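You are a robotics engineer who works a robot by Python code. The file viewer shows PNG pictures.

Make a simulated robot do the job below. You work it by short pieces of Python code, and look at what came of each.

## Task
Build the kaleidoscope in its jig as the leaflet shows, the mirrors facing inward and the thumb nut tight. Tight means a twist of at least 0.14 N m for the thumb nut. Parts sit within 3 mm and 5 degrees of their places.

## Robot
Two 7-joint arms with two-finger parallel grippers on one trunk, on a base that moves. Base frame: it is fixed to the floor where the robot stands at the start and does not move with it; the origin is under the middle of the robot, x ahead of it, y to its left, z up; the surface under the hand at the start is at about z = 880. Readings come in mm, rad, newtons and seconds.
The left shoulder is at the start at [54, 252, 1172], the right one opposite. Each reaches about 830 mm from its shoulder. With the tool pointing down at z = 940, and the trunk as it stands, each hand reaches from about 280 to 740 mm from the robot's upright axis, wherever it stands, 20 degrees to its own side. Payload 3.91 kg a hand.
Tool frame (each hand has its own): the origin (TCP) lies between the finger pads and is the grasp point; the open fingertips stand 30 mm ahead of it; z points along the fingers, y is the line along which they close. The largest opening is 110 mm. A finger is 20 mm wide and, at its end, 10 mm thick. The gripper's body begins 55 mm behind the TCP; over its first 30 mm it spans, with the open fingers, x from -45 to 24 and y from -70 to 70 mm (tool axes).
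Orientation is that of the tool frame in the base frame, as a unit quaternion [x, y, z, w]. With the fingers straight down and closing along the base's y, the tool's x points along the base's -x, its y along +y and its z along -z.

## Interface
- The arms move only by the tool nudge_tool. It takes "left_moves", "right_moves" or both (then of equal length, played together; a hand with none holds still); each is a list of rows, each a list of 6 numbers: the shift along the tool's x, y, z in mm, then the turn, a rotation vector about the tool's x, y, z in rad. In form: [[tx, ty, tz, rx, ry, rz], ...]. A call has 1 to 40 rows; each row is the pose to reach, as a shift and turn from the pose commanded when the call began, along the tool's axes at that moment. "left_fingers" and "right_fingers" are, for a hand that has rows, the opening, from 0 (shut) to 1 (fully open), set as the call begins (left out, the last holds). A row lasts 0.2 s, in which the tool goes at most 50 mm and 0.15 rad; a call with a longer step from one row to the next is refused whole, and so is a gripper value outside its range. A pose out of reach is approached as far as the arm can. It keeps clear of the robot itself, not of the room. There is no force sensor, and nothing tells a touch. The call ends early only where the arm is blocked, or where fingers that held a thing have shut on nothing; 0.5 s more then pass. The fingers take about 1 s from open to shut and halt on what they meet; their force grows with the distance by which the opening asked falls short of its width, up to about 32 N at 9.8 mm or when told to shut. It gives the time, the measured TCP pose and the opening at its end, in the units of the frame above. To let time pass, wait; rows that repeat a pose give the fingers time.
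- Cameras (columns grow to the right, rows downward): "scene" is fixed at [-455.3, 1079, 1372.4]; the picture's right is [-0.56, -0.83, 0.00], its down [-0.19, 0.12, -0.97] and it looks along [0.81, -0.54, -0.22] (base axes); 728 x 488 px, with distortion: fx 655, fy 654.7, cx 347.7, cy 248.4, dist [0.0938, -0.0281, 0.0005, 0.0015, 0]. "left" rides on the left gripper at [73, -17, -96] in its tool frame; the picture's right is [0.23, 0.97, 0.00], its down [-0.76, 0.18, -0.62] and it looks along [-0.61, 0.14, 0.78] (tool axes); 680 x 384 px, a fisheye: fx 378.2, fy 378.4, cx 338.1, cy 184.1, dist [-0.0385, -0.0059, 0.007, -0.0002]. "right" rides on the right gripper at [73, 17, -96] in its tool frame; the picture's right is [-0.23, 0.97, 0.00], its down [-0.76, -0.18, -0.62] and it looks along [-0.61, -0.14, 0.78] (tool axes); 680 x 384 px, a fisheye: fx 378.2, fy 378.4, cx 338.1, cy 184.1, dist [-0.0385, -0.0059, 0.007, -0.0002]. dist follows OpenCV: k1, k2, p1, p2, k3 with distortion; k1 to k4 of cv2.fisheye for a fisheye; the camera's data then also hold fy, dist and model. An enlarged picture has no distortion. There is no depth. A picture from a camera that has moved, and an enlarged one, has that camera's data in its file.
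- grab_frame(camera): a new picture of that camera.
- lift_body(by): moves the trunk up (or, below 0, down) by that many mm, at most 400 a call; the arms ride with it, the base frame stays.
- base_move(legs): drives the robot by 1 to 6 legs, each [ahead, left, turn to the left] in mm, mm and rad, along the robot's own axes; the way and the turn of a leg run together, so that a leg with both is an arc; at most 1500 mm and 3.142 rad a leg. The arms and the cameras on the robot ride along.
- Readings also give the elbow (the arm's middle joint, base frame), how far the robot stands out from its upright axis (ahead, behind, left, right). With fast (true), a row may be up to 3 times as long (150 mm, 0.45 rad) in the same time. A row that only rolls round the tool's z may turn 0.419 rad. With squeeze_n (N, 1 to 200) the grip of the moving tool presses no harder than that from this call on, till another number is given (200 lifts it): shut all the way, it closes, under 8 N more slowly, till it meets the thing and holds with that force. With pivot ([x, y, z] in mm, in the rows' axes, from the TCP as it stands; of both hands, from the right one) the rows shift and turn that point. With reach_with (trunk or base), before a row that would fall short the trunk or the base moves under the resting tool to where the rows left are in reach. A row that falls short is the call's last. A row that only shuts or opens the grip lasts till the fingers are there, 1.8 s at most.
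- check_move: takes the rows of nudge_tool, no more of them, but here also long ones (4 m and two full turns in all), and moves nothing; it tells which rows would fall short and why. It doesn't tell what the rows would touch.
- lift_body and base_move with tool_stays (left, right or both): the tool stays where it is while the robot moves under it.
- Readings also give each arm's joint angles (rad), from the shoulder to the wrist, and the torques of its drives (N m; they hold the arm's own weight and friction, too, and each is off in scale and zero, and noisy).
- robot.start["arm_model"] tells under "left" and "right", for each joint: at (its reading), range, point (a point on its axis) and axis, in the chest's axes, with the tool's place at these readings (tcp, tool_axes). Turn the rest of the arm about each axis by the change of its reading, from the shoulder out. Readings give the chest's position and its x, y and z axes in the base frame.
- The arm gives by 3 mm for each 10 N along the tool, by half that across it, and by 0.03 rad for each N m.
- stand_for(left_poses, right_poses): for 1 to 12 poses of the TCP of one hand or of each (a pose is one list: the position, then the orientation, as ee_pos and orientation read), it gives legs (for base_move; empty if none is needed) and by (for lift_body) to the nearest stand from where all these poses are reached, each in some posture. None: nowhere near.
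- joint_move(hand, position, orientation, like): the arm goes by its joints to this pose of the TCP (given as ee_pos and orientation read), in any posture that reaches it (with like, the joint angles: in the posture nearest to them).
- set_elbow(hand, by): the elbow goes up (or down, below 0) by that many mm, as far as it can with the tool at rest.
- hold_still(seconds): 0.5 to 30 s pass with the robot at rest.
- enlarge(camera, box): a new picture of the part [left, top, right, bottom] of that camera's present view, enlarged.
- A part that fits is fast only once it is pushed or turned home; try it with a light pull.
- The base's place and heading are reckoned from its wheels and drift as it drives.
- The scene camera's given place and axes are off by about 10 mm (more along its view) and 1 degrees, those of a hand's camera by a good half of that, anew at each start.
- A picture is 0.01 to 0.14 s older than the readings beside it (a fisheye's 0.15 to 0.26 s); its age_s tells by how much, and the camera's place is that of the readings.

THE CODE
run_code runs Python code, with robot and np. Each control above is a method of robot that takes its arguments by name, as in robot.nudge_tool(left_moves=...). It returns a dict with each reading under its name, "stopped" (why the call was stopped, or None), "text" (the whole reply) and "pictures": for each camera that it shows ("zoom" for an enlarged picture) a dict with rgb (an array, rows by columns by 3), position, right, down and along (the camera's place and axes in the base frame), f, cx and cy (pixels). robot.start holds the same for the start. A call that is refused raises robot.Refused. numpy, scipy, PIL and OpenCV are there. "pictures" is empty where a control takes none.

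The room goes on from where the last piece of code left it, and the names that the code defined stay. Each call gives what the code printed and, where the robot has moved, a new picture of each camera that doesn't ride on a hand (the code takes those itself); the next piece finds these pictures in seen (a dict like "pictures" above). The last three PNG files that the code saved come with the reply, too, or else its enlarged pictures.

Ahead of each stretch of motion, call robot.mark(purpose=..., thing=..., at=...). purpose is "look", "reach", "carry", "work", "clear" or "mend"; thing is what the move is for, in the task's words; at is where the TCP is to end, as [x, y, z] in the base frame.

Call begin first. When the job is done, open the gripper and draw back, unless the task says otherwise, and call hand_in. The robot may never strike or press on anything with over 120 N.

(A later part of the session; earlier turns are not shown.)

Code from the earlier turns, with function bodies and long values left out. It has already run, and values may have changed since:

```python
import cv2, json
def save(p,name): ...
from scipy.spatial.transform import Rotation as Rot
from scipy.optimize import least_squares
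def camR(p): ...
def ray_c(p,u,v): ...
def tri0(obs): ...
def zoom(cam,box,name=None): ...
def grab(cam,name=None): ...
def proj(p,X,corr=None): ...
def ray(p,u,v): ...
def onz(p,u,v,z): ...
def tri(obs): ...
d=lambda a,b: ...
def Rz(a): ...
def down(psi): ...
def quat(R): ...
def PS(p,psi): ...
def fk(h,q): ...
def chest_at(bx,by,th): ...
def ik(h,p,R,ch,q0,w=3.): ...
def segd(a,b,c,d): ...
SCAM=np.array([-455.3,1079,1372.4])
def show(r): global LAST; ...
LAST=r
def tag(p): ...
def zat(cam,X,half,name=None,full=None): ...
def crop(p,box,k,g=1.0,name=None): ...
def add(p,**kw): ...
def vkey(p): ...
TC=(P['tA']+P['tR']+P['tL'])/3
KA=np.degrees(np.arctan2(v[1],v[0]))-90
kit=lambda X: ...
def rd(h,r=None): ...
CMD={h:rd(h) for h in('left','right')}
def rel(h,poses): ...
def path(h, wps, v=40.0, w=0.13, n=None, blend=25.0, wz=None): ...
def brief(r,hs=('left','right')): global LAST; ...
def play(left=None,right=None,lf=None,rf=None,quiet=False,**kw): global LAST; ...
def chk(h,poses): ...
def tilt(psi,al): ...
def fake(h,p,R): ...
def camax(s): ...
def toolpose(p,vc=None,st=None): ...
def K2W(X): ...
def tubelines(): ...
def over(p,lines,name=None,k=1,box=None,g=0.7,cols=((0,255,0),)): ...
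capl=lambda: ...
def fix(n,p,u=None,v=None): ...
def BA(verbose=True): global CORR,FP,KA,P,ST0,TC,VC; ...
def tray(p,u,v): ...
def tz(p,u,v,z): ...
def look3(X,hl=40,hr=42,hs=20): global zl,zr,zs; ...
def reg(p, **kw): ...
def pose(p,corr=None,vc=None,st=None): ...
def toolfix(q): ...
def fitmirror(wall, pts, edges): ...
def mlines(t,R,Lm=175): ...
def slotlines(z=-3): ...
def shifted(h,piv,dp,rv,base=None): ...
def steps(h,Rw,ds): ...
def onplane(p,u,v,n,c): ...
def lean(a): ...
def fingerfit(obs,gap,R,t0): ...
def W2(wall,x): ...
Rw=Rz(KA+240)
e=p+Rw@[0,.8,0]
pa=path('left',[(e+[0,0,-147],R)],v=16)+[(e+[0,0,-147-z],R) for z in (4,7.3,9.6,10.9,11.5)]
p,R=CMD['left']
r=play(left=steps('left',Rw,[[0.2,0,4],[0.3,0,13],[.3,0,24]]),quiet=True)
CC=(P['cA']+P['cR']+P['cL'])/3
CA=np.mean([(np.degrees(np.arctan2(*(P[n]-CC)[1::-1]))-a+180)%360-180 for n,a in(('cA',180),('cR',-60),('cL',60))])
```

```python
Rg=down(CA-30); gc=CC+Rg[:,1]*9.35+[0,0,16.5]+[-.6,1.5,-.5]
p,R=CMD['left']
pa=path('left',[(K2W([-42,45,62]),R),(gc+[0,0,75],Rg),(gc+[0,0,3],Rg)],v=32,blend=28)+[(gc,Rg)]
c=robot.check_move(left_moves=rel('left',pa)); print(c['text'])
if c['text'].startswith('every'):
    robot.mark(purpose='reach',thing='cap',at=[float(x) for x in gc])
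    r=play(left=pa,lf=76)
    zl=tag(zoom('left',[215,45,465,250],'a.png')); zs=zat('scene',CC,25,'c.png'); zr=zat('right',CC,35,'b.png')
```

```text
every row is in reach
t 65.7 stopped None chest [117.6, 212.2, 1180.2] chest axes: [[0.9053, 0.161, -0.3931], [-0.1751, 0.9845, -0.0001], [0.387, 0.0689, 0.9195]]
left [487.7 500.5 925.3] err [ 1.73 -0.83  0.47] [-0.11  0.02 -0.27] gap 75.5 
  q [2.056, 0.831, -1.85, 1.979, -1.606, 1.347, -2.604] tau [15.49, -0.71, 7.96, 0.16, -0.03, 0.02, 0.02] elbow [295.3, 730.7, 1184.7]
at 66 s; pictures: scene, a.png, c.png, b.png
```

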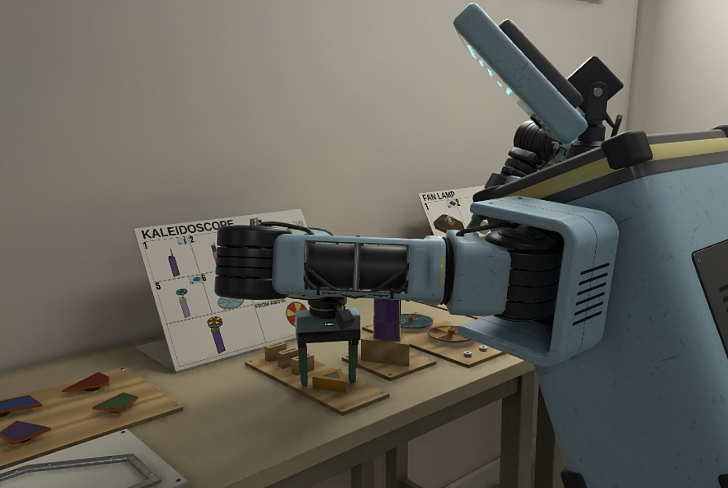

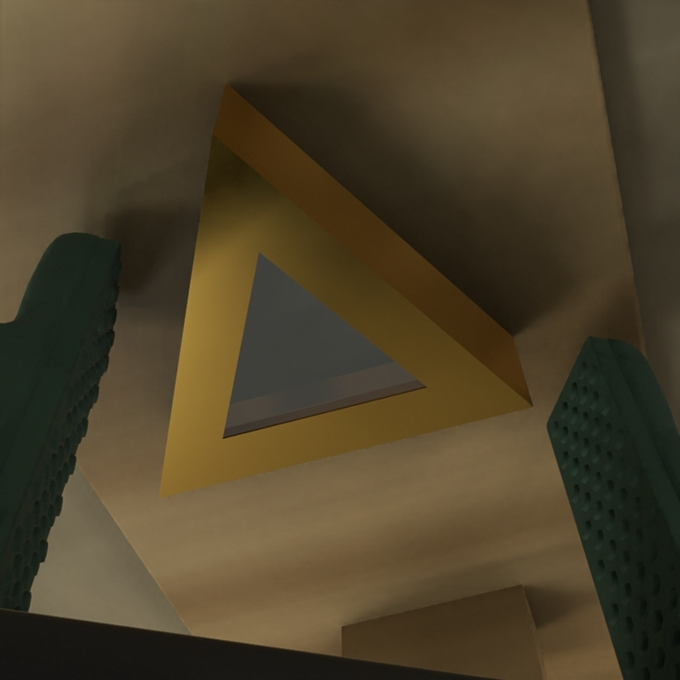

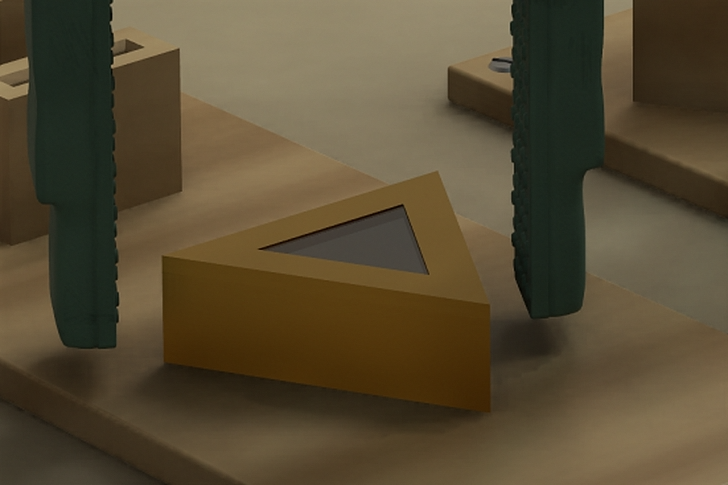

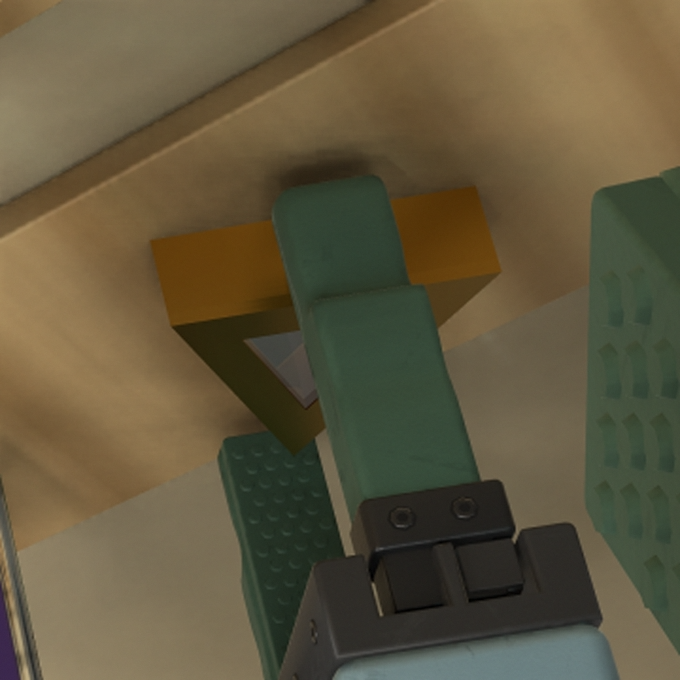

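```python
for z in (16,17): 
    Q=np.array([tz(zl,*uv,z) for uv in((213,132),(160,497),(534,406))]); print(Q.ravel(),np.linalg.norm(Q-Q.mean(0),axis=1))
r=play(left=[CMD['left']],lf=0,squeeze_n=24)
zl=tag(zoom('left',[215,45,465,250],'a.png')); zs=zat('scene',CC,25,'c.png')
```

```text
[ 35.13 -26.85  16.   -29.09 -26.43  16.     3.08  28.9   16.  ] [37.15 36.98 37.03]
[ 34.75 -26.89  17.   -30.02 -26.47  17.     2.42  29.34  17.  ] [37.47 37.29 37.34]
t 66.9 stopped None chest [117.6, 212.1, 1180.2] chest axes: [[0.9053, 0.161, -0.3931], [-0.1751, 0.9845, 0.0], [0.3871, 0.0688, 0.9195]]
left [487.8 500.4 925.4] err [ 1.83 -0.93  0.57] [-0.11  0.02 -0.27] gap 55.7 
  q [2.054, 0.831, -1.85, 1.979, -1.607, 1.347, -2.604] tau [15.84, -0.7, 8.19, -0.1, 0.03, 0.0, 0.05] elbow [295.3, 730.7, 1184.7]
at 67 s; pictures: scene, a.png, c.png
```

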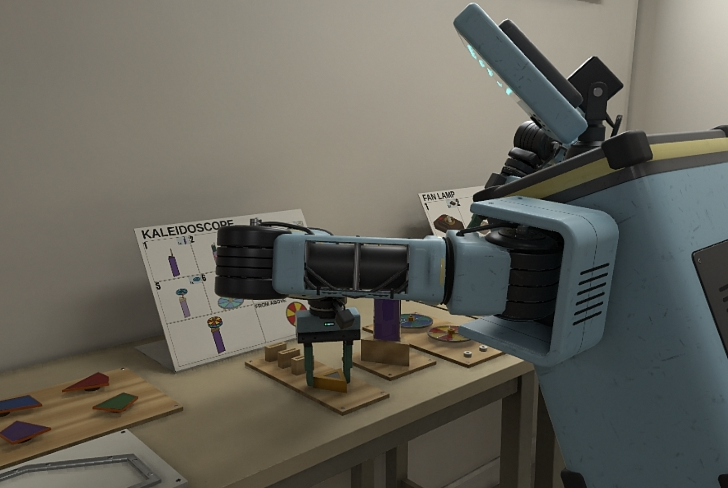

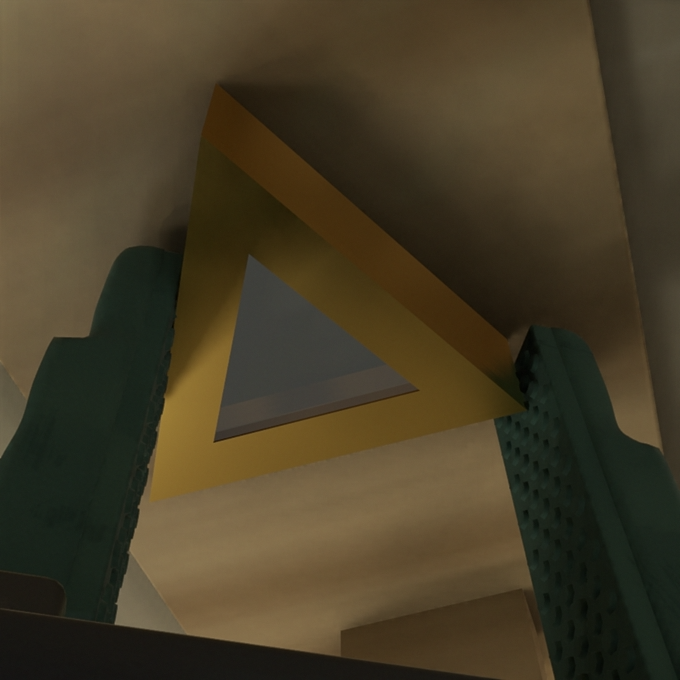

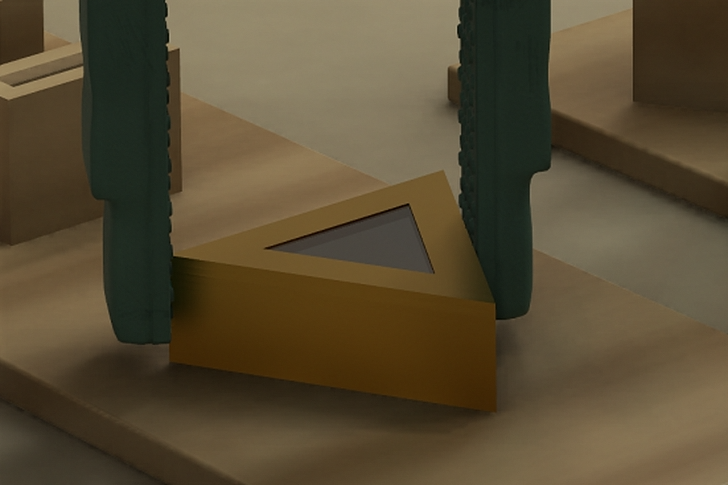

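```python
Q=np.array([tz(zl,*uv,17) for uv in((202,134),(151,501),(526,409))]); cin=Q.mean(0); print(Q.ravel(),cin)
p0,R0c=CMD['left']; Rv=down(KA-30)
hov=TC+[0,0,4+21]-Rv@cin+[-.9,1.3,-.8]
pa=path('left',[(p0+[0,0,70],R0c),(hov+Rz(KA)@[-25,80,22],Rv),(hov+Rz(KA)@[-3,0,20],Rv),(hov+[0,0,3],Rv)],v=32,blend=20)+[(hov+[0,0,.8],Rv),(hov,Rv)]
for q,Q in pa: print(kit(q+Q@(cin+[0,0,21])))
c=robot.check_move(left_moves=rel('left',pa)); print(c['text'])
if c['text'].startswith('every'):
    robot.mark(purpose='carry',thing='cap',at=[float(x) for x in hov-[0,0,10]])
    r=play(left=pa)
    zl=tag(zoom('left',[215,45,465,250],'a.png')); zr=zat('right',TC+[0,0,6],48,'b.png'); zs=zat('scene',TC,20,'c.png')
```

```text
[ 34.17 -28.24  17.   -31.28 -27.87  17.     1.58  28.3   17.  ] [ 1.49 -9.27 17.  ]
[ -32.53  173.06 -157.81]
[ -32.53  173.06 -132.75]
[ -32.34  170.43 -102.29]
[-31.2  155.24 -75.93]
[-29.83 136.78 -50.64]
[-28.46 118.31 -25.35]
[-27.09  99.85  -0.06]
[-24.6   79.49  21.06]
[-17.41  51.18  24.44]
[-9.11 20.99 23.69]
[-2.93  1.69 18.25]
[-0.72  1.41  6.2 ]
[-0.72  1.41  4.  ]
[-0.72  1.41  3.2 ]
every row is in reach
t 70.0 stopped None chest [116.2, 213.5, 1179.5] chest axes: [[0.9051, 0.161, -0.3936], [-0.1751, 0.9846, 0.0], [0.3876, 0.0689, 0.9193]]
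left [ 538.9  334.9 1099.2] err [-0.85 -0.62  0.84] [ 0.09 -0.13 -0.14] gap 55.7 
  q [2.309, 0.333, -1.649, 1.637, -1.257, 1.585, -2.419] tau [17.76, 1.47, 8.53, -2.05, -0.01, -0.05, 0.02] elbow [379.3, 597.9, 1274.3]
at 70 s; pictures: scene, a.png, b.png, c.png
```

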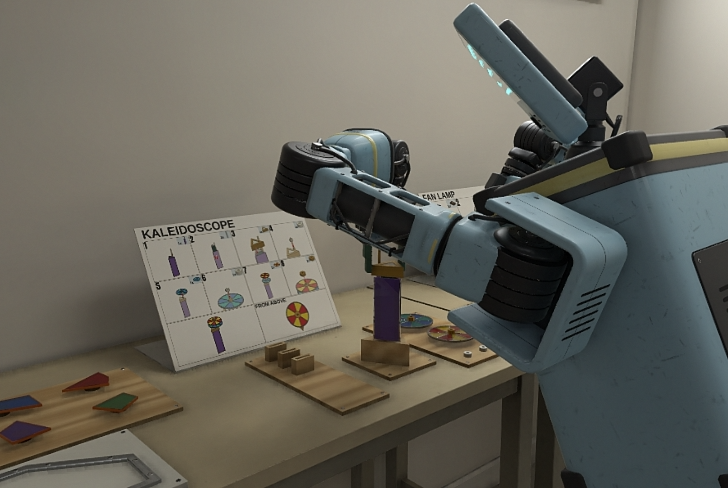

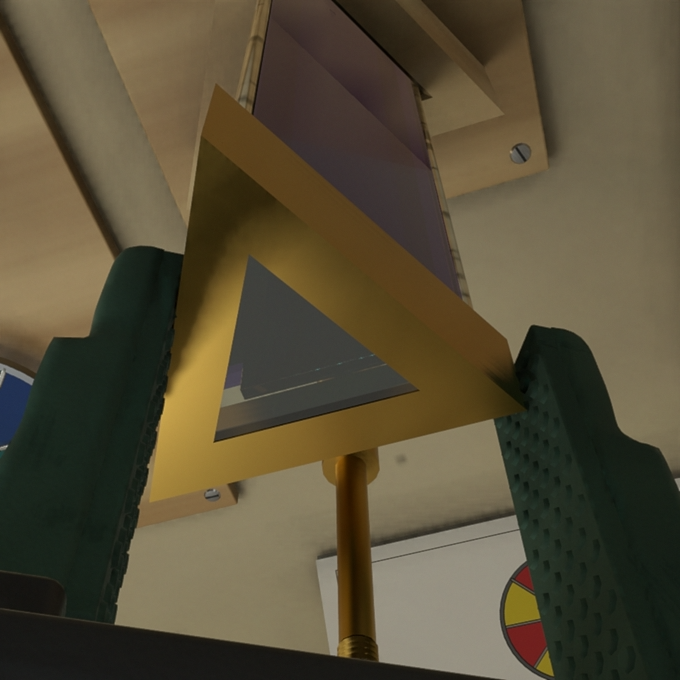

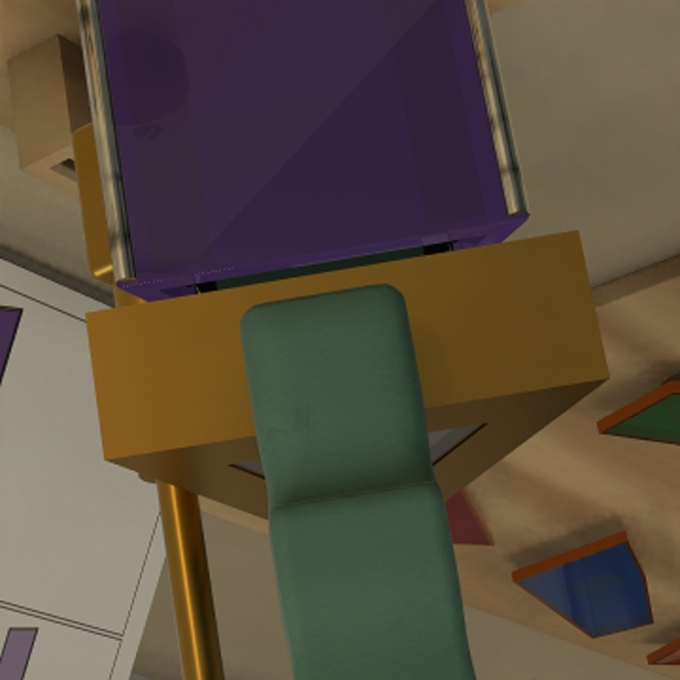

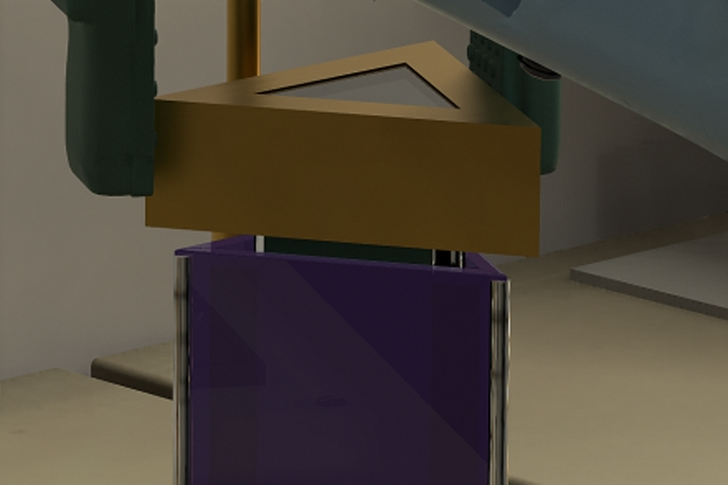

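```python
qr=reg(zr,tA=(530,218),tR=(115.5,285)); qs=reg(zs,tA=(508,277),tL=(173,250.5)); ql=reg(zl,j4=(520,153.5),w4=(211,494),sh=(351,463))
CV={'A':180,'R':-60,'L':60}
def fitcap(obs):
    Rk=Rz(KA)
    def f(x):
        t=TC+Rk@x[:3];R=Rk@Rot.from_rotvec(x[3:6]).as_matrix(); r=[]
        for p,k,top,u,v in obs:
            a=np.radians(CV[k]); o,d_=ray(p,u,v); r+=list(np.cross(d_,t+R@[x[6]*np.cos(a),x[6]*np.sin(a),x[7]*top]-o)*(.3 if p['cam']=='left' else 1))
        return np.r_[r,(x[6]-37.4)*.5,(x[7]-21)*.5]
    s=least_squares(f,[0,0,0,0,0,0,37.4,21]); x=s.x
    print('cap bottom',x[:3],np.degrees(x[3:6]),x[6:],np.linalg.norm(s.fun[:-2].reshape(-1,3),axis=1)); return x
x=fitcap([(qr,'A',0,579,230),(qr,'R',0,86,313),(qr,'A',1,609,378),(qr,'R',1,105,458),(qs,'A',0,539,257),(qs,'A',1,541,127),(qs,'L',0,145,225),(qs,'R',1,432,40)])
x=fitcap([(qr,'A',0,579,230),(qr,'R',0,86,313),(qr,'A',1,609,378),(qr,'R',1,105,458),(qs,'A',0,539,257),(qs,'A',1,541,127),(qs,'L',0,145,225),(qs,'R',1,432,40),(ql,'A',1,202,134),(ql,'R',1,151,501),(ql,'L',1,526,409),(ql,'A',0,216,83)])
```

```text
right reg [-1.09  1.05  0.51] [-0.12 -0.55  0.48] [0.2 0.2]
scene reg [ 0.47 -0.11 -0.29] [0.   0.01 0.  ] [0.08 0.08]
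left reg [ 1.16 -0.76  2.2 ] [-0.09  0.19  0.05] [0.15 0.03 0.27]
cap bottom [-1.01 -0.1   4.62] [ 0.18 -0.02  0.18] [37.4  20.94] [0.11 0.14 0.18 0.09 0.19 0.09 0.03 0.12]
cap bottom [-0.97 -0.16  4.63] [ 0.2  -0.03  0.16] [37.39 20.97] [0.11 0.13 0.15 0.14 0.2  0.12 0.07 0.14 0.19 0.28 0.24 0.24]
at 70 s; pictures: none, as the robot has not moved
```

```python
Rk=Rz(KA)
r=play(left=steps('left',Rk,[[.7,.1,-1],[1,.1,-2.5],[1,.1,-4],[1,.1,-5.4],[1,.1,-6.5],[1,.1,-7.2]]))
zr=zat('right',TC+[0,0,6],48,'b.png'); zs=zat('scene',TC,20,'c.png')
```

```text
t 71.3 stopped None chest [116.3, 213.6, 1179.4] chest axes: [[0.905, 0.161, -0.3937], [-0.1751, 0.9846, 0.0], [0.3876, 0.0689, 0.9192]]
left [ 542.4  335.3 1093.5] err [ 1.67 -0.45  2.34] [ 0.09 -0.13 -0.14] gap 55.7 
  q [2.297, 0.333, -1.655, 1.637, -1.267, 1.576, -2.421] tau [17.9, 1.19, 8.48, -1.93, -0.04, -0.04, 0.06] elbow [384.2, 598.3, 1270.0]
at 71 s; pictures: scene, b.png, c.png
```

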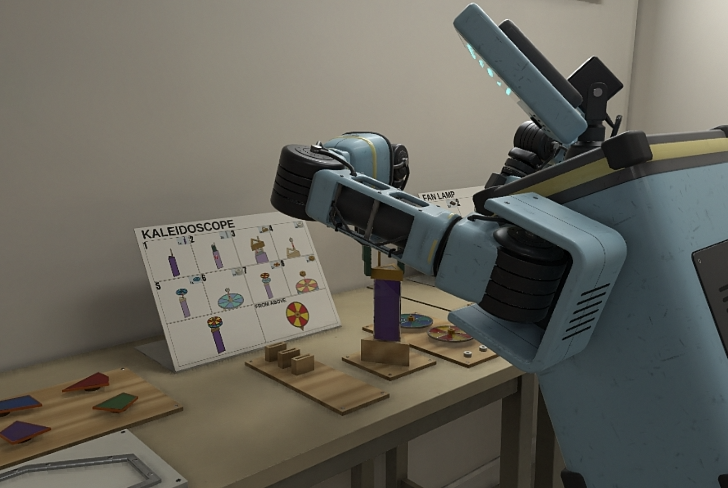

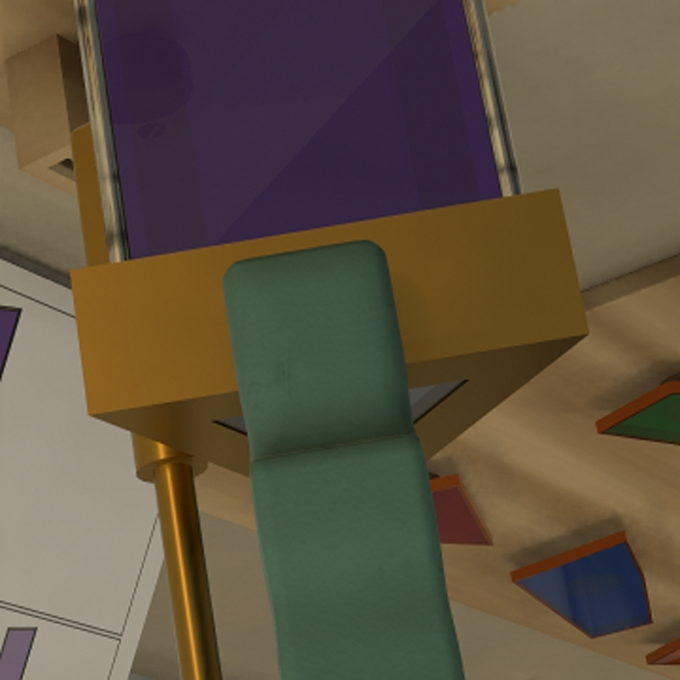

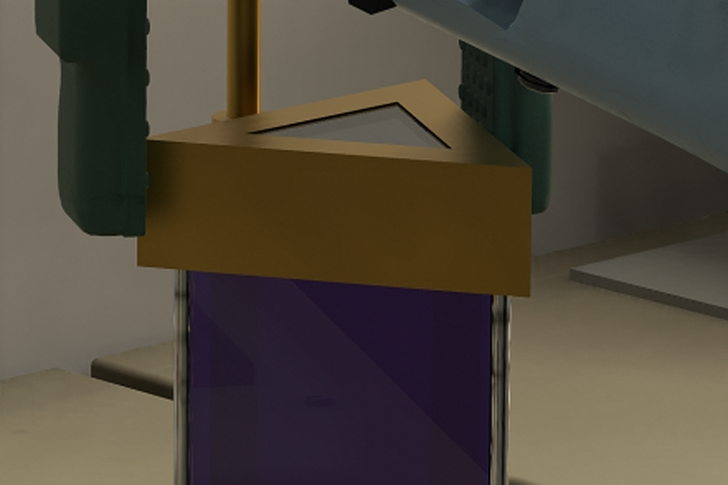

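```python
robot.mark(purpose='work',thing='cap',at=[float(x) for x in CMD['left'][0]-[0,0,7]])
r=play(left=steps('left',Rk,[[-.3,-.2,-1.3],[-.5,-.3,-3],[-.5,-.3,-4.6],[-.5,-.3,-6],[-.5,-.3,-7]]))
zr=zat('right',TC+[0,0,6],48,'b.png'); zs=zat('scene',TC,20,'c.png')
```

```text
t 72.4 stopped None chest [115.8, 213.6, 1179.6] chest axes: [[0.9053, 0.161, -0.3932], [-0.1751, 0.9845, -0.0001], [0.3871, 0.0689, 0.9195]]
left [ 540.2  334.1 1087.3] err [-0.07 -1.29  3.14] [-0.02 -0.11 -0.14] gap 55.7 
  q [2.288, 0.335, -1.656, 1.646, -1.276, 1.567, -2.416] tau [16.02, 0.21, 7.11, -1.74, 0.04, -0.01, 0.02] elbow [381.6, 599.6, 1270.0]
at 72 s; pictures: scene, b.png, c.png
```

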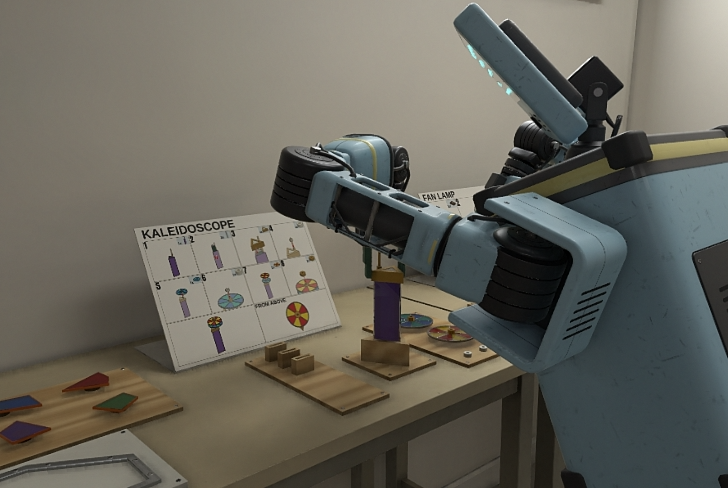

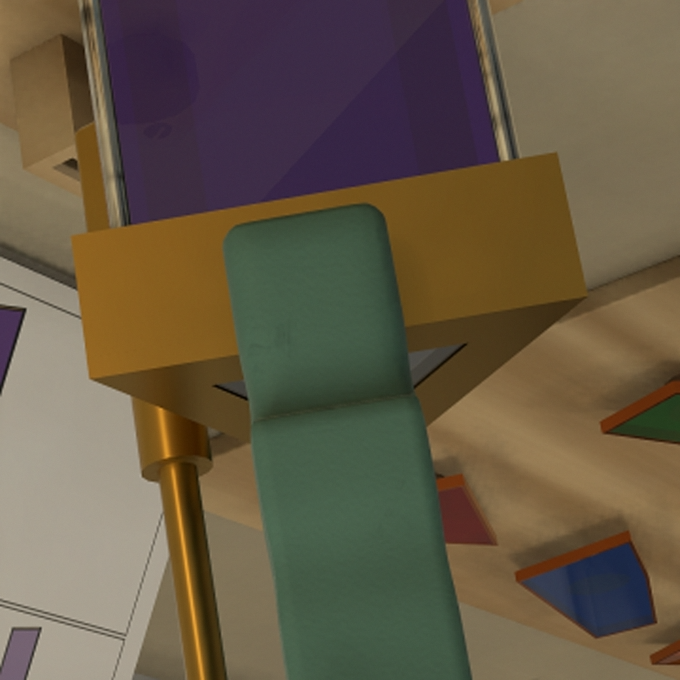

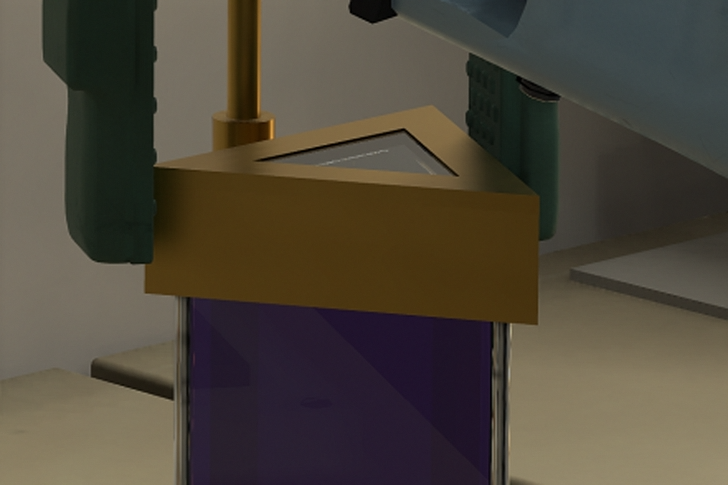

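```python
def shift(a,b,box):
    A=cv2.cvtColor(a['rgb'],cv2.COLOR_RGB2GRAY).astype(np.float32);B=cv2.cvtColor(b['rgb'],cv2.COLOR_RGB2GRAY).astype(np.float32)
    m=cv2.matchTemplate(B,A[box[1]:box[3],box[0]:box[2]],cv2.TM_CCOEFF_NORMED); y,x=np.unravel_index(m.argmax(),m.shape)
    sp=lambda l,c,r_:.5*(l-r_)/(l-2*c+r_)
    return np.array([x+sp(*m[y,x-1:x+2])-box[0],y+sp(*m[y-1:y+2,x])-box[1],m.max()])
z0=zs
r=play(left=steps('left',Rk,[[0,0,-1.3],[0,0,-2.7],[0,0,-3.8]]))
zs=zat('scene',TC,20,'c.png'); print('cap',shift(z0,zs,(515,290,560,340)),'post',shift(z0,zs,(205,95,285,135)))
```

```text
t 73.2 stopped None chest [115.1, 214.4, 1179.3] chest axes: [[0.9055, 0.161, -0.3927], [-0.1751, 0.9845, -0.0001], [0.3866, 0.0689, 0.9197]]
left [ 540.1  334.  1087.2] err [-0.17 -1.39  6.84] [-0.04 -0.22 -0.14] gap 55.7 
  q [2.286, 0.335, -1.656, 1.646, -1.278, 1.567, -2.414] tau [11.45, -0.4, 3.55, -0.25, 0.01, -0.4, 0.1] elbow [381.6, 599.6, 1270.0]
cap [0.56 0.45 0.99] post [0.45 0.06 0.99]
at 73 s; pictures: scene, c.png
```

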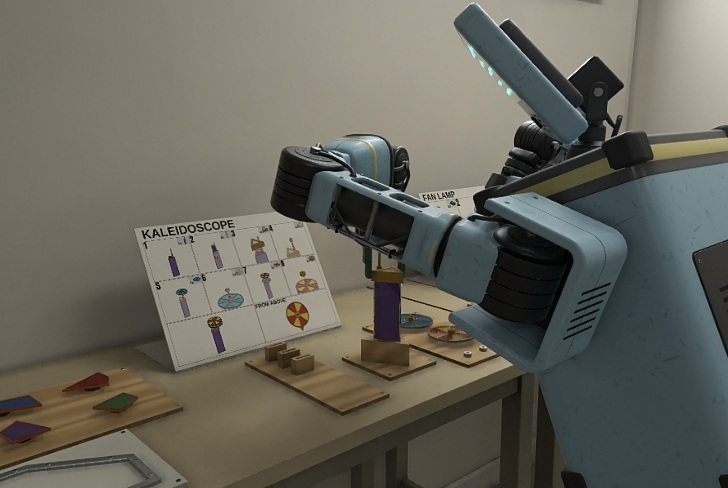

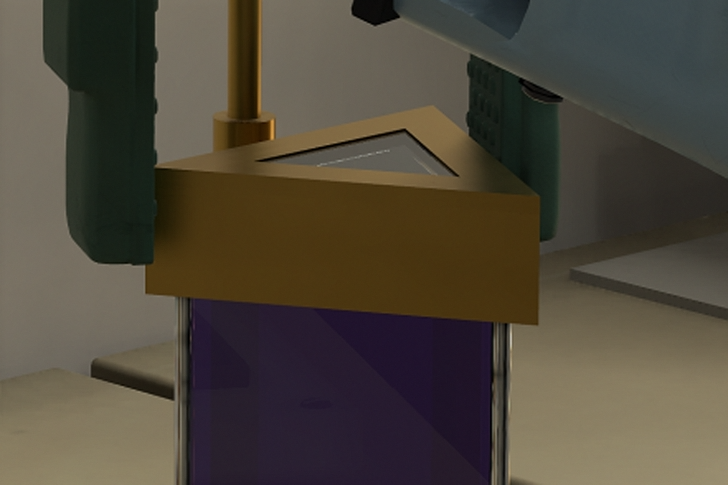

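```python
r=play(left=steps('left',Rk,[[0,0,2.5],[0,0,5],[0,0,6.6],[0,0,7.3]]))
zs=zat('scene',TC,20,'c.png'); print('cap',shift(z0,zs,(515,290,560,340)),'post',shift(z0,zs,(205,95,285,135)))
```

```text
t 74.1 stopped None chest [116.6, 213.4, 1179.7] chest axes: [[0.9049, 0.1609, -0.3939], [-0.1751, 0.9846, 0.0], [0.3879, 0.069, 0.9191]]
left [ 540.3  334.1 1087.3] err [ 0.03 -1.29 -0.36] [ 0.11 -0.02 -0.03] gap 55.7 
  q [2.288, 0.335, -1.655, 1.646, -1.276, 1.571, -2.414] tau [18.0, 0.0, 7.92, -2.12, -0.01, 0.03, 0.05] elbow [381.6, 599.6, 1270.0]
cap [ 0.02 -1.37  1.  ] post [-0.1   0.01  1.  ]
at 74 s; pictures: scene, c.png
```

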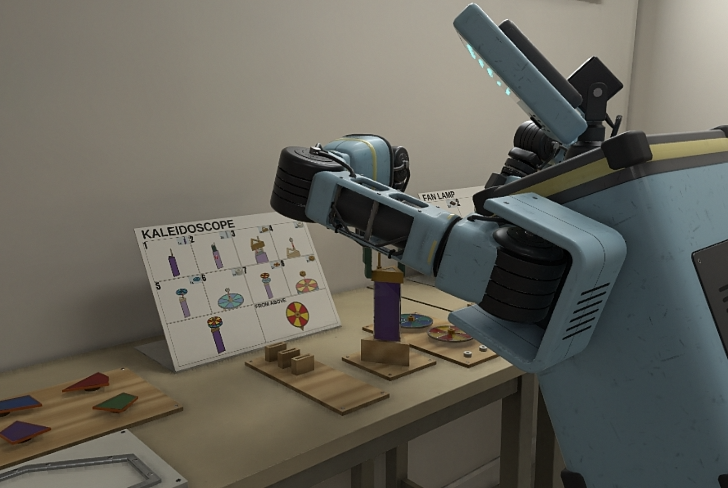

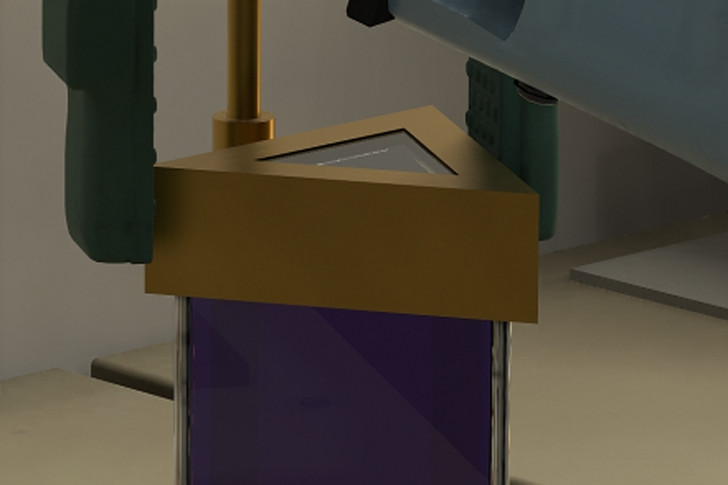

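```python
r=play(left=steps('left',Rk,[[0,0,.9],[0,0,1.5]]))
zs=zat('scene',TC,20,'c.png'); print('cap',shift(z0,zs,(515,290,560,340)),shift(z0,zs,(130,272,175,305)),'post',shift(z0,zs,(205,95,285,135)))
```

```text
t 74.8 stopped None chest [116.5, 213.4, 1179.8] chest axes: [[0.9051, 0.161, -0.3936], [-0.1751, 0.9846, 0.0], [0.3876, 0.0689, 0.9193]]
left [ 539.5  334.4 1088.9] err [-0.77 -0.99 -0.26] [ 0.11 -0.02 -0.03] gap 55.7 
  q [2.29, 0.333, -1.653, 1.644, -1.274, 1.574, -2.414] tau [18.52, 0.39, 8.7, -2.12, 0.06, 0.12, 0.05] elbow [378.1, 597.4, 1268.5]
cap [ -0.05 -12.92   0.99] [ -0.22 -11.78   1.  ] post [-0.21 -0.81  0.96]
at 75 s; pictures: scene, c.png
```

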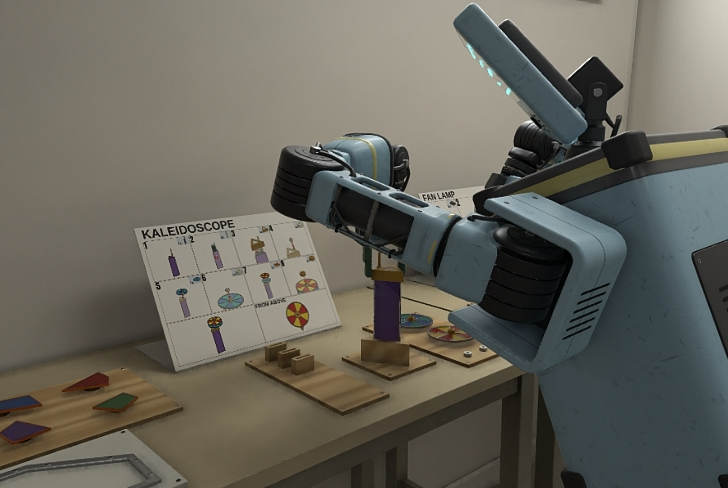

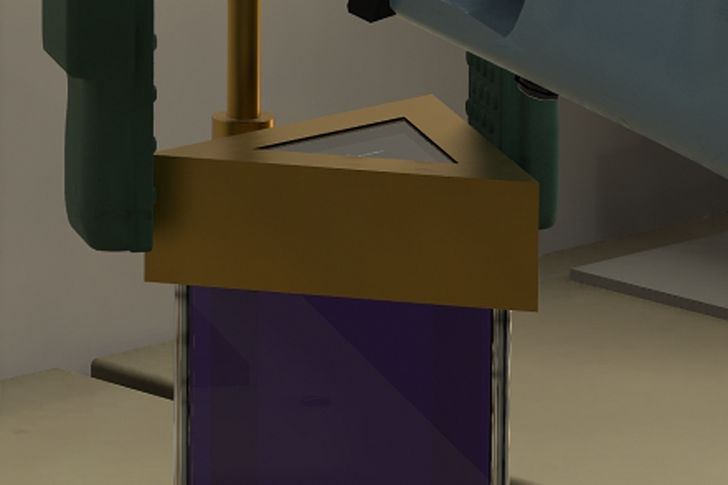

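```python
zl=tag(zoom('left',[285,115,385,215])); _=crop(zl,(0,0,680,680),1.5,.7,'a.png')
zs2=zat('scene',TC+[0,0,15],10); _=crop(zs2,(0,0,728,485),1.3,.7,'b.png')
z=zoom('scene',[278,243,308,263],'c.png')
```

```text
at 75 s; pictures: a.png, b.png, c.png
```

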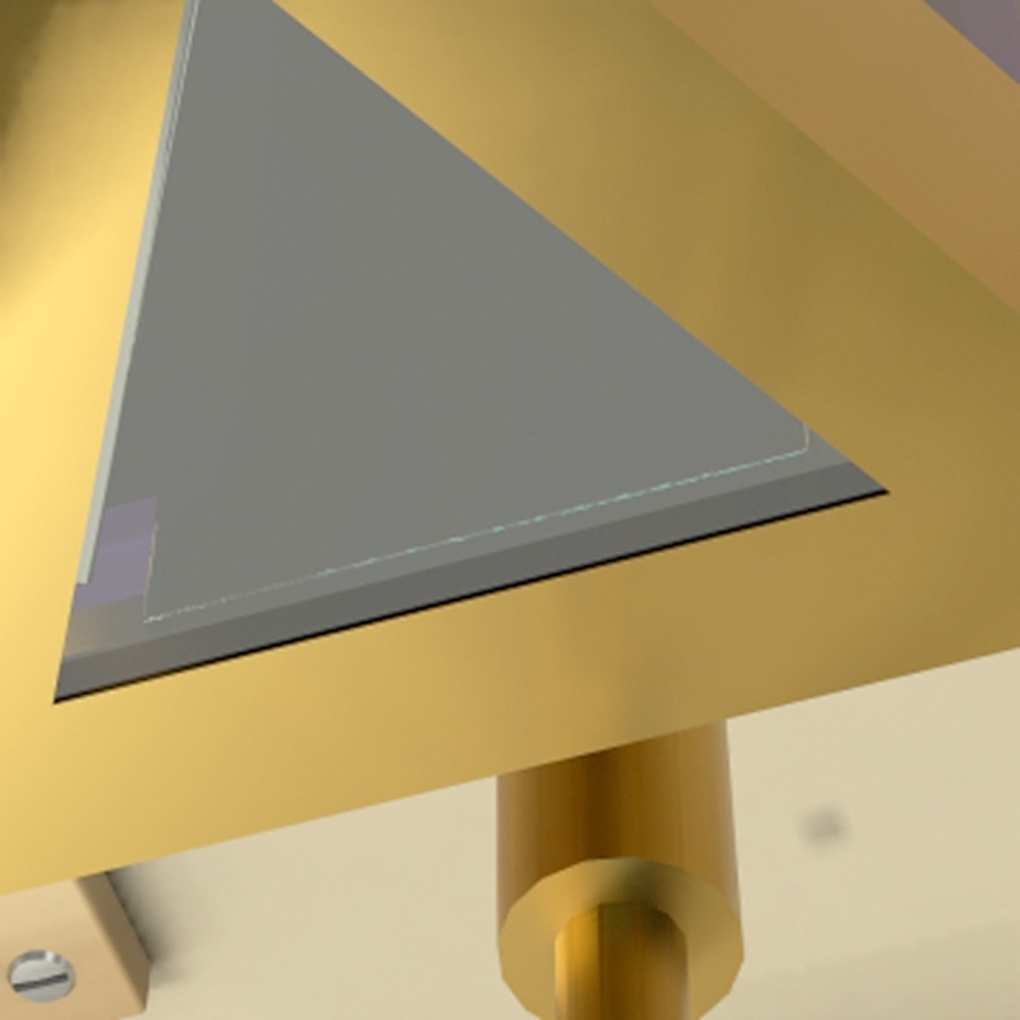

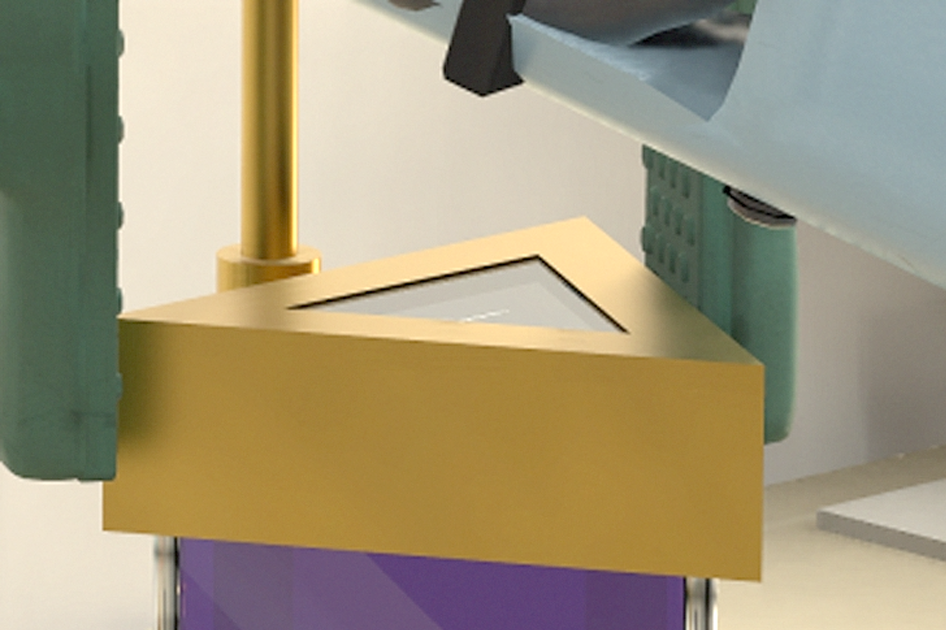

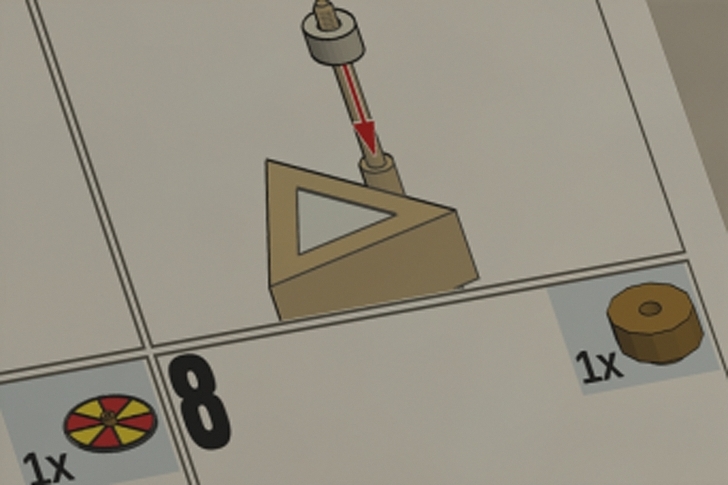

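```python
r=play(left=steps('left',Rk,[[0,0,-1.5],[0,0,-3.5],[0,0,-6.5],[0,0,-9.5],[0,0,-12],[0,0,-13.5]]),squeeze_n=32)
zs=zat('scene',TC,20,'b.png'); print('cap',shift(z0,zs,(515,290,560,340)),shift(z0,zs,(130,272,175,305)),'finger',shift(z0,zs,(55,200,120,275)))
```

```text
t 76.1 stopped None chest [115.2, 213.0, 1178.7] chest axes: [[0.9057, 0.1611, -0.3921], [-0.1751, 0.9845, -0.0001], [0.386, 0.0687, 0.9199]]
left [ 540.   333.4 1086.6] err [-0.27 -1.99 10.94] [-0.18 -0.31 -0.14] gap 55.7 
  q [2.283, 0.337, -1.651, 1.646, -1.283, 1.567, -2.414] tau [7.99, -0.71, 1.15, -0.33, -0.27, -0.32, 0.0] elbow [381.6, 600.5, 1270.1]
cap [0.76 0.48 0.99] [0.83 1.52 0.99] finger [1.38 1.7  1.  ]
at 76 s; pictures: scene, b.png
```

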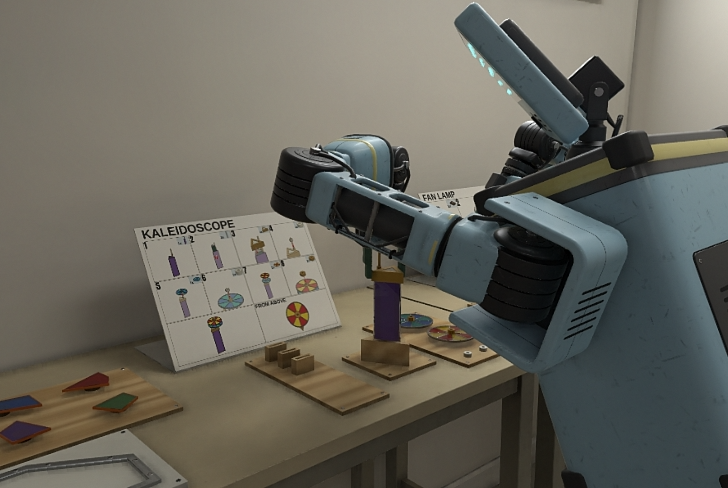

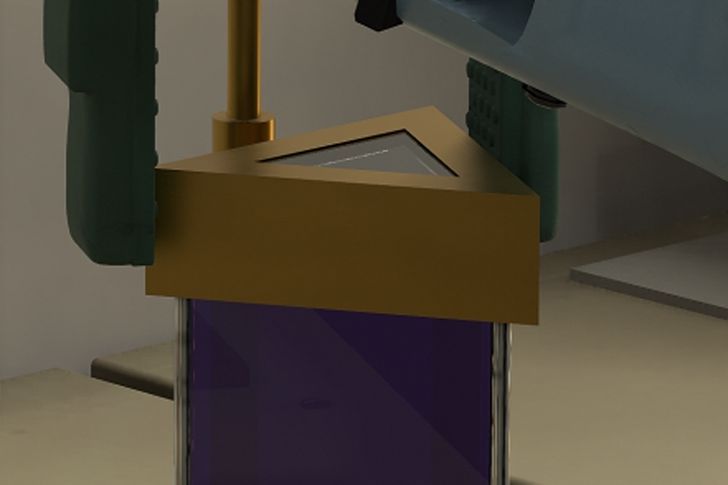

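```python
robot.mark(purpose='clear',thing='cap',at=[540,520,1190])
r=play(left=steps('left',Rk,[[0,0,3.5],[0,0,8],[0,0,10.7]]),quiet=True)
r=play(left=[CMD['left']],lf=72)
zs=zat('scene',TC,20,'b.png'); print('cap',shift(z0,zs,(515,290,560,340)),shift(z0,zs,(130,272,175,305)))
TIP=K2W([29,0,65.4]); SH=K2W([29,0,16])
CH=(np.array(LAST['chest position']),np.array(LAST['chest axes']).T)
def sight(pts): return [round(min(segd(SCAM,X,pts[1],pts[3]),segd(SCAM,X,pts[3],pts[5]))) for X in (TIP+[0,0,15],TIP,SH)]
print('ref',sight(CH[0]+fk('left',np.array([2.346,0.305,-1.681,1.604,-1.232,1.564,-1.906]))[2]@CH[1].T))
def sim(h,pa):
    q=np.array(LAST[h+'_joint angles'])
    for p,R in pa: q,e,pts=ik(h,p,R,CH,q)
    return q,e,pts
p0,R0c=CMD['left']
for az,dist,z,al in ((-85,190,1200,30),(-85,190,1240,20),(-70,190,1230,22),(-85,190,1120,55),(-60,190,1090,65),(-85,170,1270,10)):
    R=tilt(az-8,al); p=TIP+Rz(az)@[-dist,0,0]; p[2]=z
    pa=path('left',[(p0+[-3,0,70],R0c),(p,R)]); q,e,pts=sim('left',pa); f_=fake('left',p,R)
    print(az,dist,z,al,q,round(e,1),pts[3].round(),sight(pts),proj(f_,np.array([TIP+[0,0,20],SH])).round().ravel())
```

```text
t 77.6 stopped None chest [117.0, 213.0, 1178.9] chest axes: [[0.905, 0.161, -0.3937], [-0.1751, 0.9845, 0.0], [0.3876, 0.069, 0.9192]]
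left [ 540.1  334.8 1086.7] err [-0.17 -0.59  0.34] [ 0.09 -0.13 -0.14] gap 72.5 
  q [2.283, 0.339, -1.651, 1.651, -1.283, 1.571, -2.412] tau [18.13, 0.24, 8.36, -1.99, 0.0, 0.07, 0.02] elbow [380.4, 599.5, 1269.7]
cap [-2.53 -0.26  0.99] [-2.67  0.13  0.99]
ref [35, 44, 73]
-85 190 1200 30 [ 1.73  0.57 -0.48  2.02 -1.22  1.96 -2.95] 205.2 [ 343.  680. 1127.] [67, 57, 25] [335. 206. 343. 136.]
-85 190 1240 20 [ 1.92  0.6  -0.67  1.98 -1.18  1.96 -2.95] 208.6 [ 342.  685. 1180.] [40, 30, 5] [333. 204. 338. 144.]
-70 190 1230 22 [ 1.9   0.68 -0.65  2.01 -1.21  1.96 -2.95] 124.6 [ 324.  704. 1175.] [45, 36, 5] [333. 206. 339. 144.]
-85 190 1120 55 [ 1.35  0.4  -0.05  2.08 -1.26  1.96 -2.95] 217.6 [ 330.  637. 1014.] [118, 113, 83] [337. 201. 352. 121.]
-60 190 1090 65 [ 2.71  1.16 -2.52  2.39 -1.86  0.03 -2.95] 101.3 [ 165.  779. 1254.] [17, 9, 19] [337. 196. 353. 118.]
-85 170 1270 10 [ 2.11  0.58 -0.87  1.94 -1.16  1.96 -2.95] 208.8 [ 344.  675. 1229.] [13, 3, 28] [330. 205. 333. 152.]
at 78 s; pictures: scene, b.png
```

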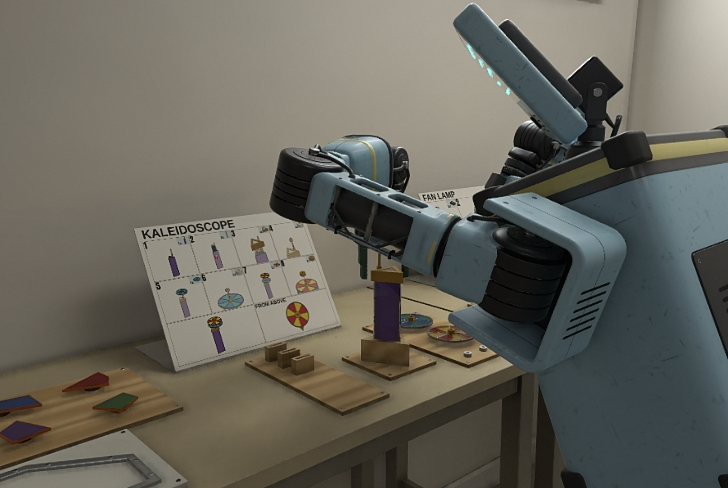

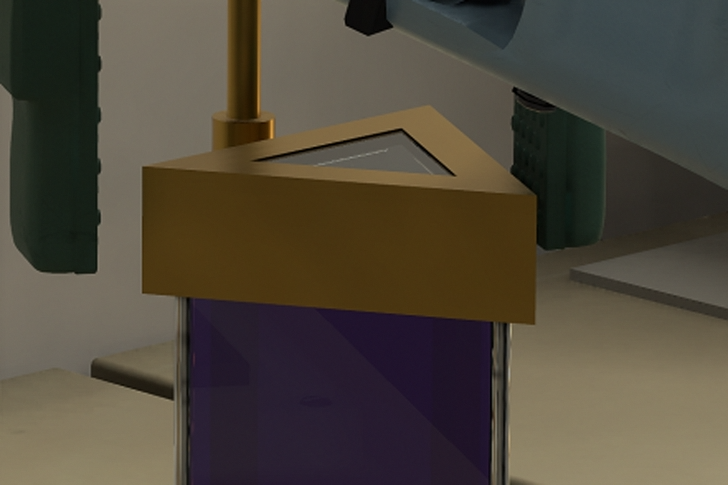

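```python
res=[]
for p in ([520,530,1270],[580,530,1250],[620,520,1230],[480,540,1280]):
  for psi,roll,al in ((-15,0,0),(-15,20,0),(-10,35,0),(-20,25,-15),(0,40,-15)):
    R=Rz(psi)@Rot.from_euler('x',-roll,degrees=True).as_matrix()@tilt(0,al); p=np.array(p,float)
    pa=path('left',[(p0+[-3,0,70],R0c),(p,R)]); q,e,pts=sim('left',pa); f_=fake('left',p,R); v=TIP-f_['position']
    ok=robot.check_move(left_moves=rel('left',pa))['text'][:70]
    print(p,psi,roll,al,q[4:],round(e,1),pts[3].round(),sight(pts),proj(f_,np.array([TIP+[0,0,20],SH])).round().ravel(),round(np.degrees(np.arctan2(v[1],v[0]))),round(np.degrees(np.arcsin(-v[2]/np.linalg.norm(v)))),ok)
```

```text
[ 520.  530. 1270.] -15 0 0 [-1.11  1.96 -2.73] 0.0 [ 285.  684. 1332.] [40, 48, 74] [101. 139. 134. 101.] -59 46 every row is in reach
[ 520.  530. 1270.] -15 20 0 [-0.92  1.93 -2.74] 0.0 [ 288.  701. 1301.] [21, 30, 58] [179. 116. 221.  89.] -65 43 every row is in reach
[ 520.  530. 1270.] -10 35 0 [-0.77  1.84 -2.66] 0.0 [ 282.  718. 1276.] [5, 14, 43] [235.  92. 284.  76.] -67 41 every row is in reach
[ 520.  530. 1270.] -20 25 -15 [-0.59  1.96 -2.95] 28.3 [ 289.  670. 1344.] [48, 56, 82] [194. 191. 236. 171.] -73 45 left hand would fall short: row 10 (row 10: joint 6, 7 at its end (1 i
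[ 520.  530. 1270.] 0 40 -15 [-0.65  1.96 -2.57] 0.0 [ 300.  705. 1270.] [5, 14, 43] [242. 118. 291. 113.] -71 42 every row is in reach
[ 580.  530. 1250.] -15 0 0 [-1.2   1.92 -2.87] 0.0 [ 321.  652. 1324.] [41, 49, 77] [ 65.  86. 109.  52.] -74 47 every row is in reach
[ 580.  530. 1250.] -15 20 0 [-0.99  1.92 -2.9 ] 0.0 [ 325.  664. 1300.] [26, 35, 64] [151.  59. 202.  38.] -78 43 every row is in reach
[ 580.  530. 1250.] -10 35 0 [-0.83  1.87 -2.82] 0.0 [ 322.  681. 1276.] [11, 20, 50] [217.  33. 272.  23.] -79 40 every row is in reach
[ 580.  530. 1250.] -20 25 -15 [-0.73  1.96 -2.95] 49.8 [ 326.  652. 1317.] [37, 46, 73] [167. 132. 216. 119.] -86 44 left hand would fall short: row 8, 9 (row 8: joint 6, 7 at its end (1 
[ 580.  530. 1250.] 0 40 -15 [-0.51  1.96 -2.86] 0.1 [ 334.  654. 1299.] [28, 37, 65] [236.  55. 289.  58.] -83 41 every row is in reach
[ 620.  520. 1230.] -15 0 0 [-1.23  1.88 -2.95] 0.0 [ 347.  621. 1317.] [43, 52, 80] [43. 43. 96. 13.] -84 46 every row is in reach
[ 620.  520. 1230.] -15 20 0 [-1.15  1.96 -2.95] 3.5 [ 358.  634. 1278.] [21, 30, 60] [134.  17. 192.   1.] -87 42 every row is in reach
[ 620.  520. 1230.] -10 35 0 [-0.87  1.87 -2.93] 0.0 [ 352.  646. 1273.] [16, 25, 55] [206. -10. 267. -15.] -88 39 every row is in reach
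[ 620.  520. 1230.] -20 25 -15 [-0.83  1.96 -2.95] 61.7 [ 351.  634. 1296.] [30, 39, 68] [151.  87. 205.  80.] -96 42 left hand would fall short: row 7, 8, 9 (row 7: joint 6, 7 at its end 
[ 620.  520. 1230.] 0 40 -15 [-0.48  1.96 -2.95] 8.8 [ 362.  618. 1291.] [31, 40, 69] [233.  10. 290.  19.] -92 39 every row is in reach
[ 480.  540. 1280.] -15 0 0 [-1.04  1.96 -2.69] 0.0 [ 252.  703. 1340.] [41, 49, 75] [112. 171. 141. 131.] -53 44 every row is in reach
[ 480.  540. 1280.] -15 20 0 [-0.87  1.95 -2.67] 0.0 [ 261.  722. 1299.] [16, 25, 53] [186. 148. 224. 120.] -58 41 every row is in reach
[ 480.  540. 1280.] -10 35 0 [-0.73  1.85 -2.6 ] 0.0 [ 253.  738. 1273.] [2, 9, 38] [237. 125. 282. 106.] -60 39 every row is in reach
[ 480.  540. 1280.] -20 25 -15 [-0.53  1.96 -2.95] 21.0 [ 257.  687. 1357.] [52, 60, 85] [202. 226. 241. 203.] -65 43 left hand would fall short: row 10 (row 10: joint 6, 7 at its end (1 i
[ 480.  540. 1280.] 0 40 -15 [-0.6   1.95 -2.5 ] 0.0 [ 271.  729. 1268.] [3, 8, 37] [238. 152. 284. 144.] -64 40 every row is in reach
at 78 s; pictures: scene
```

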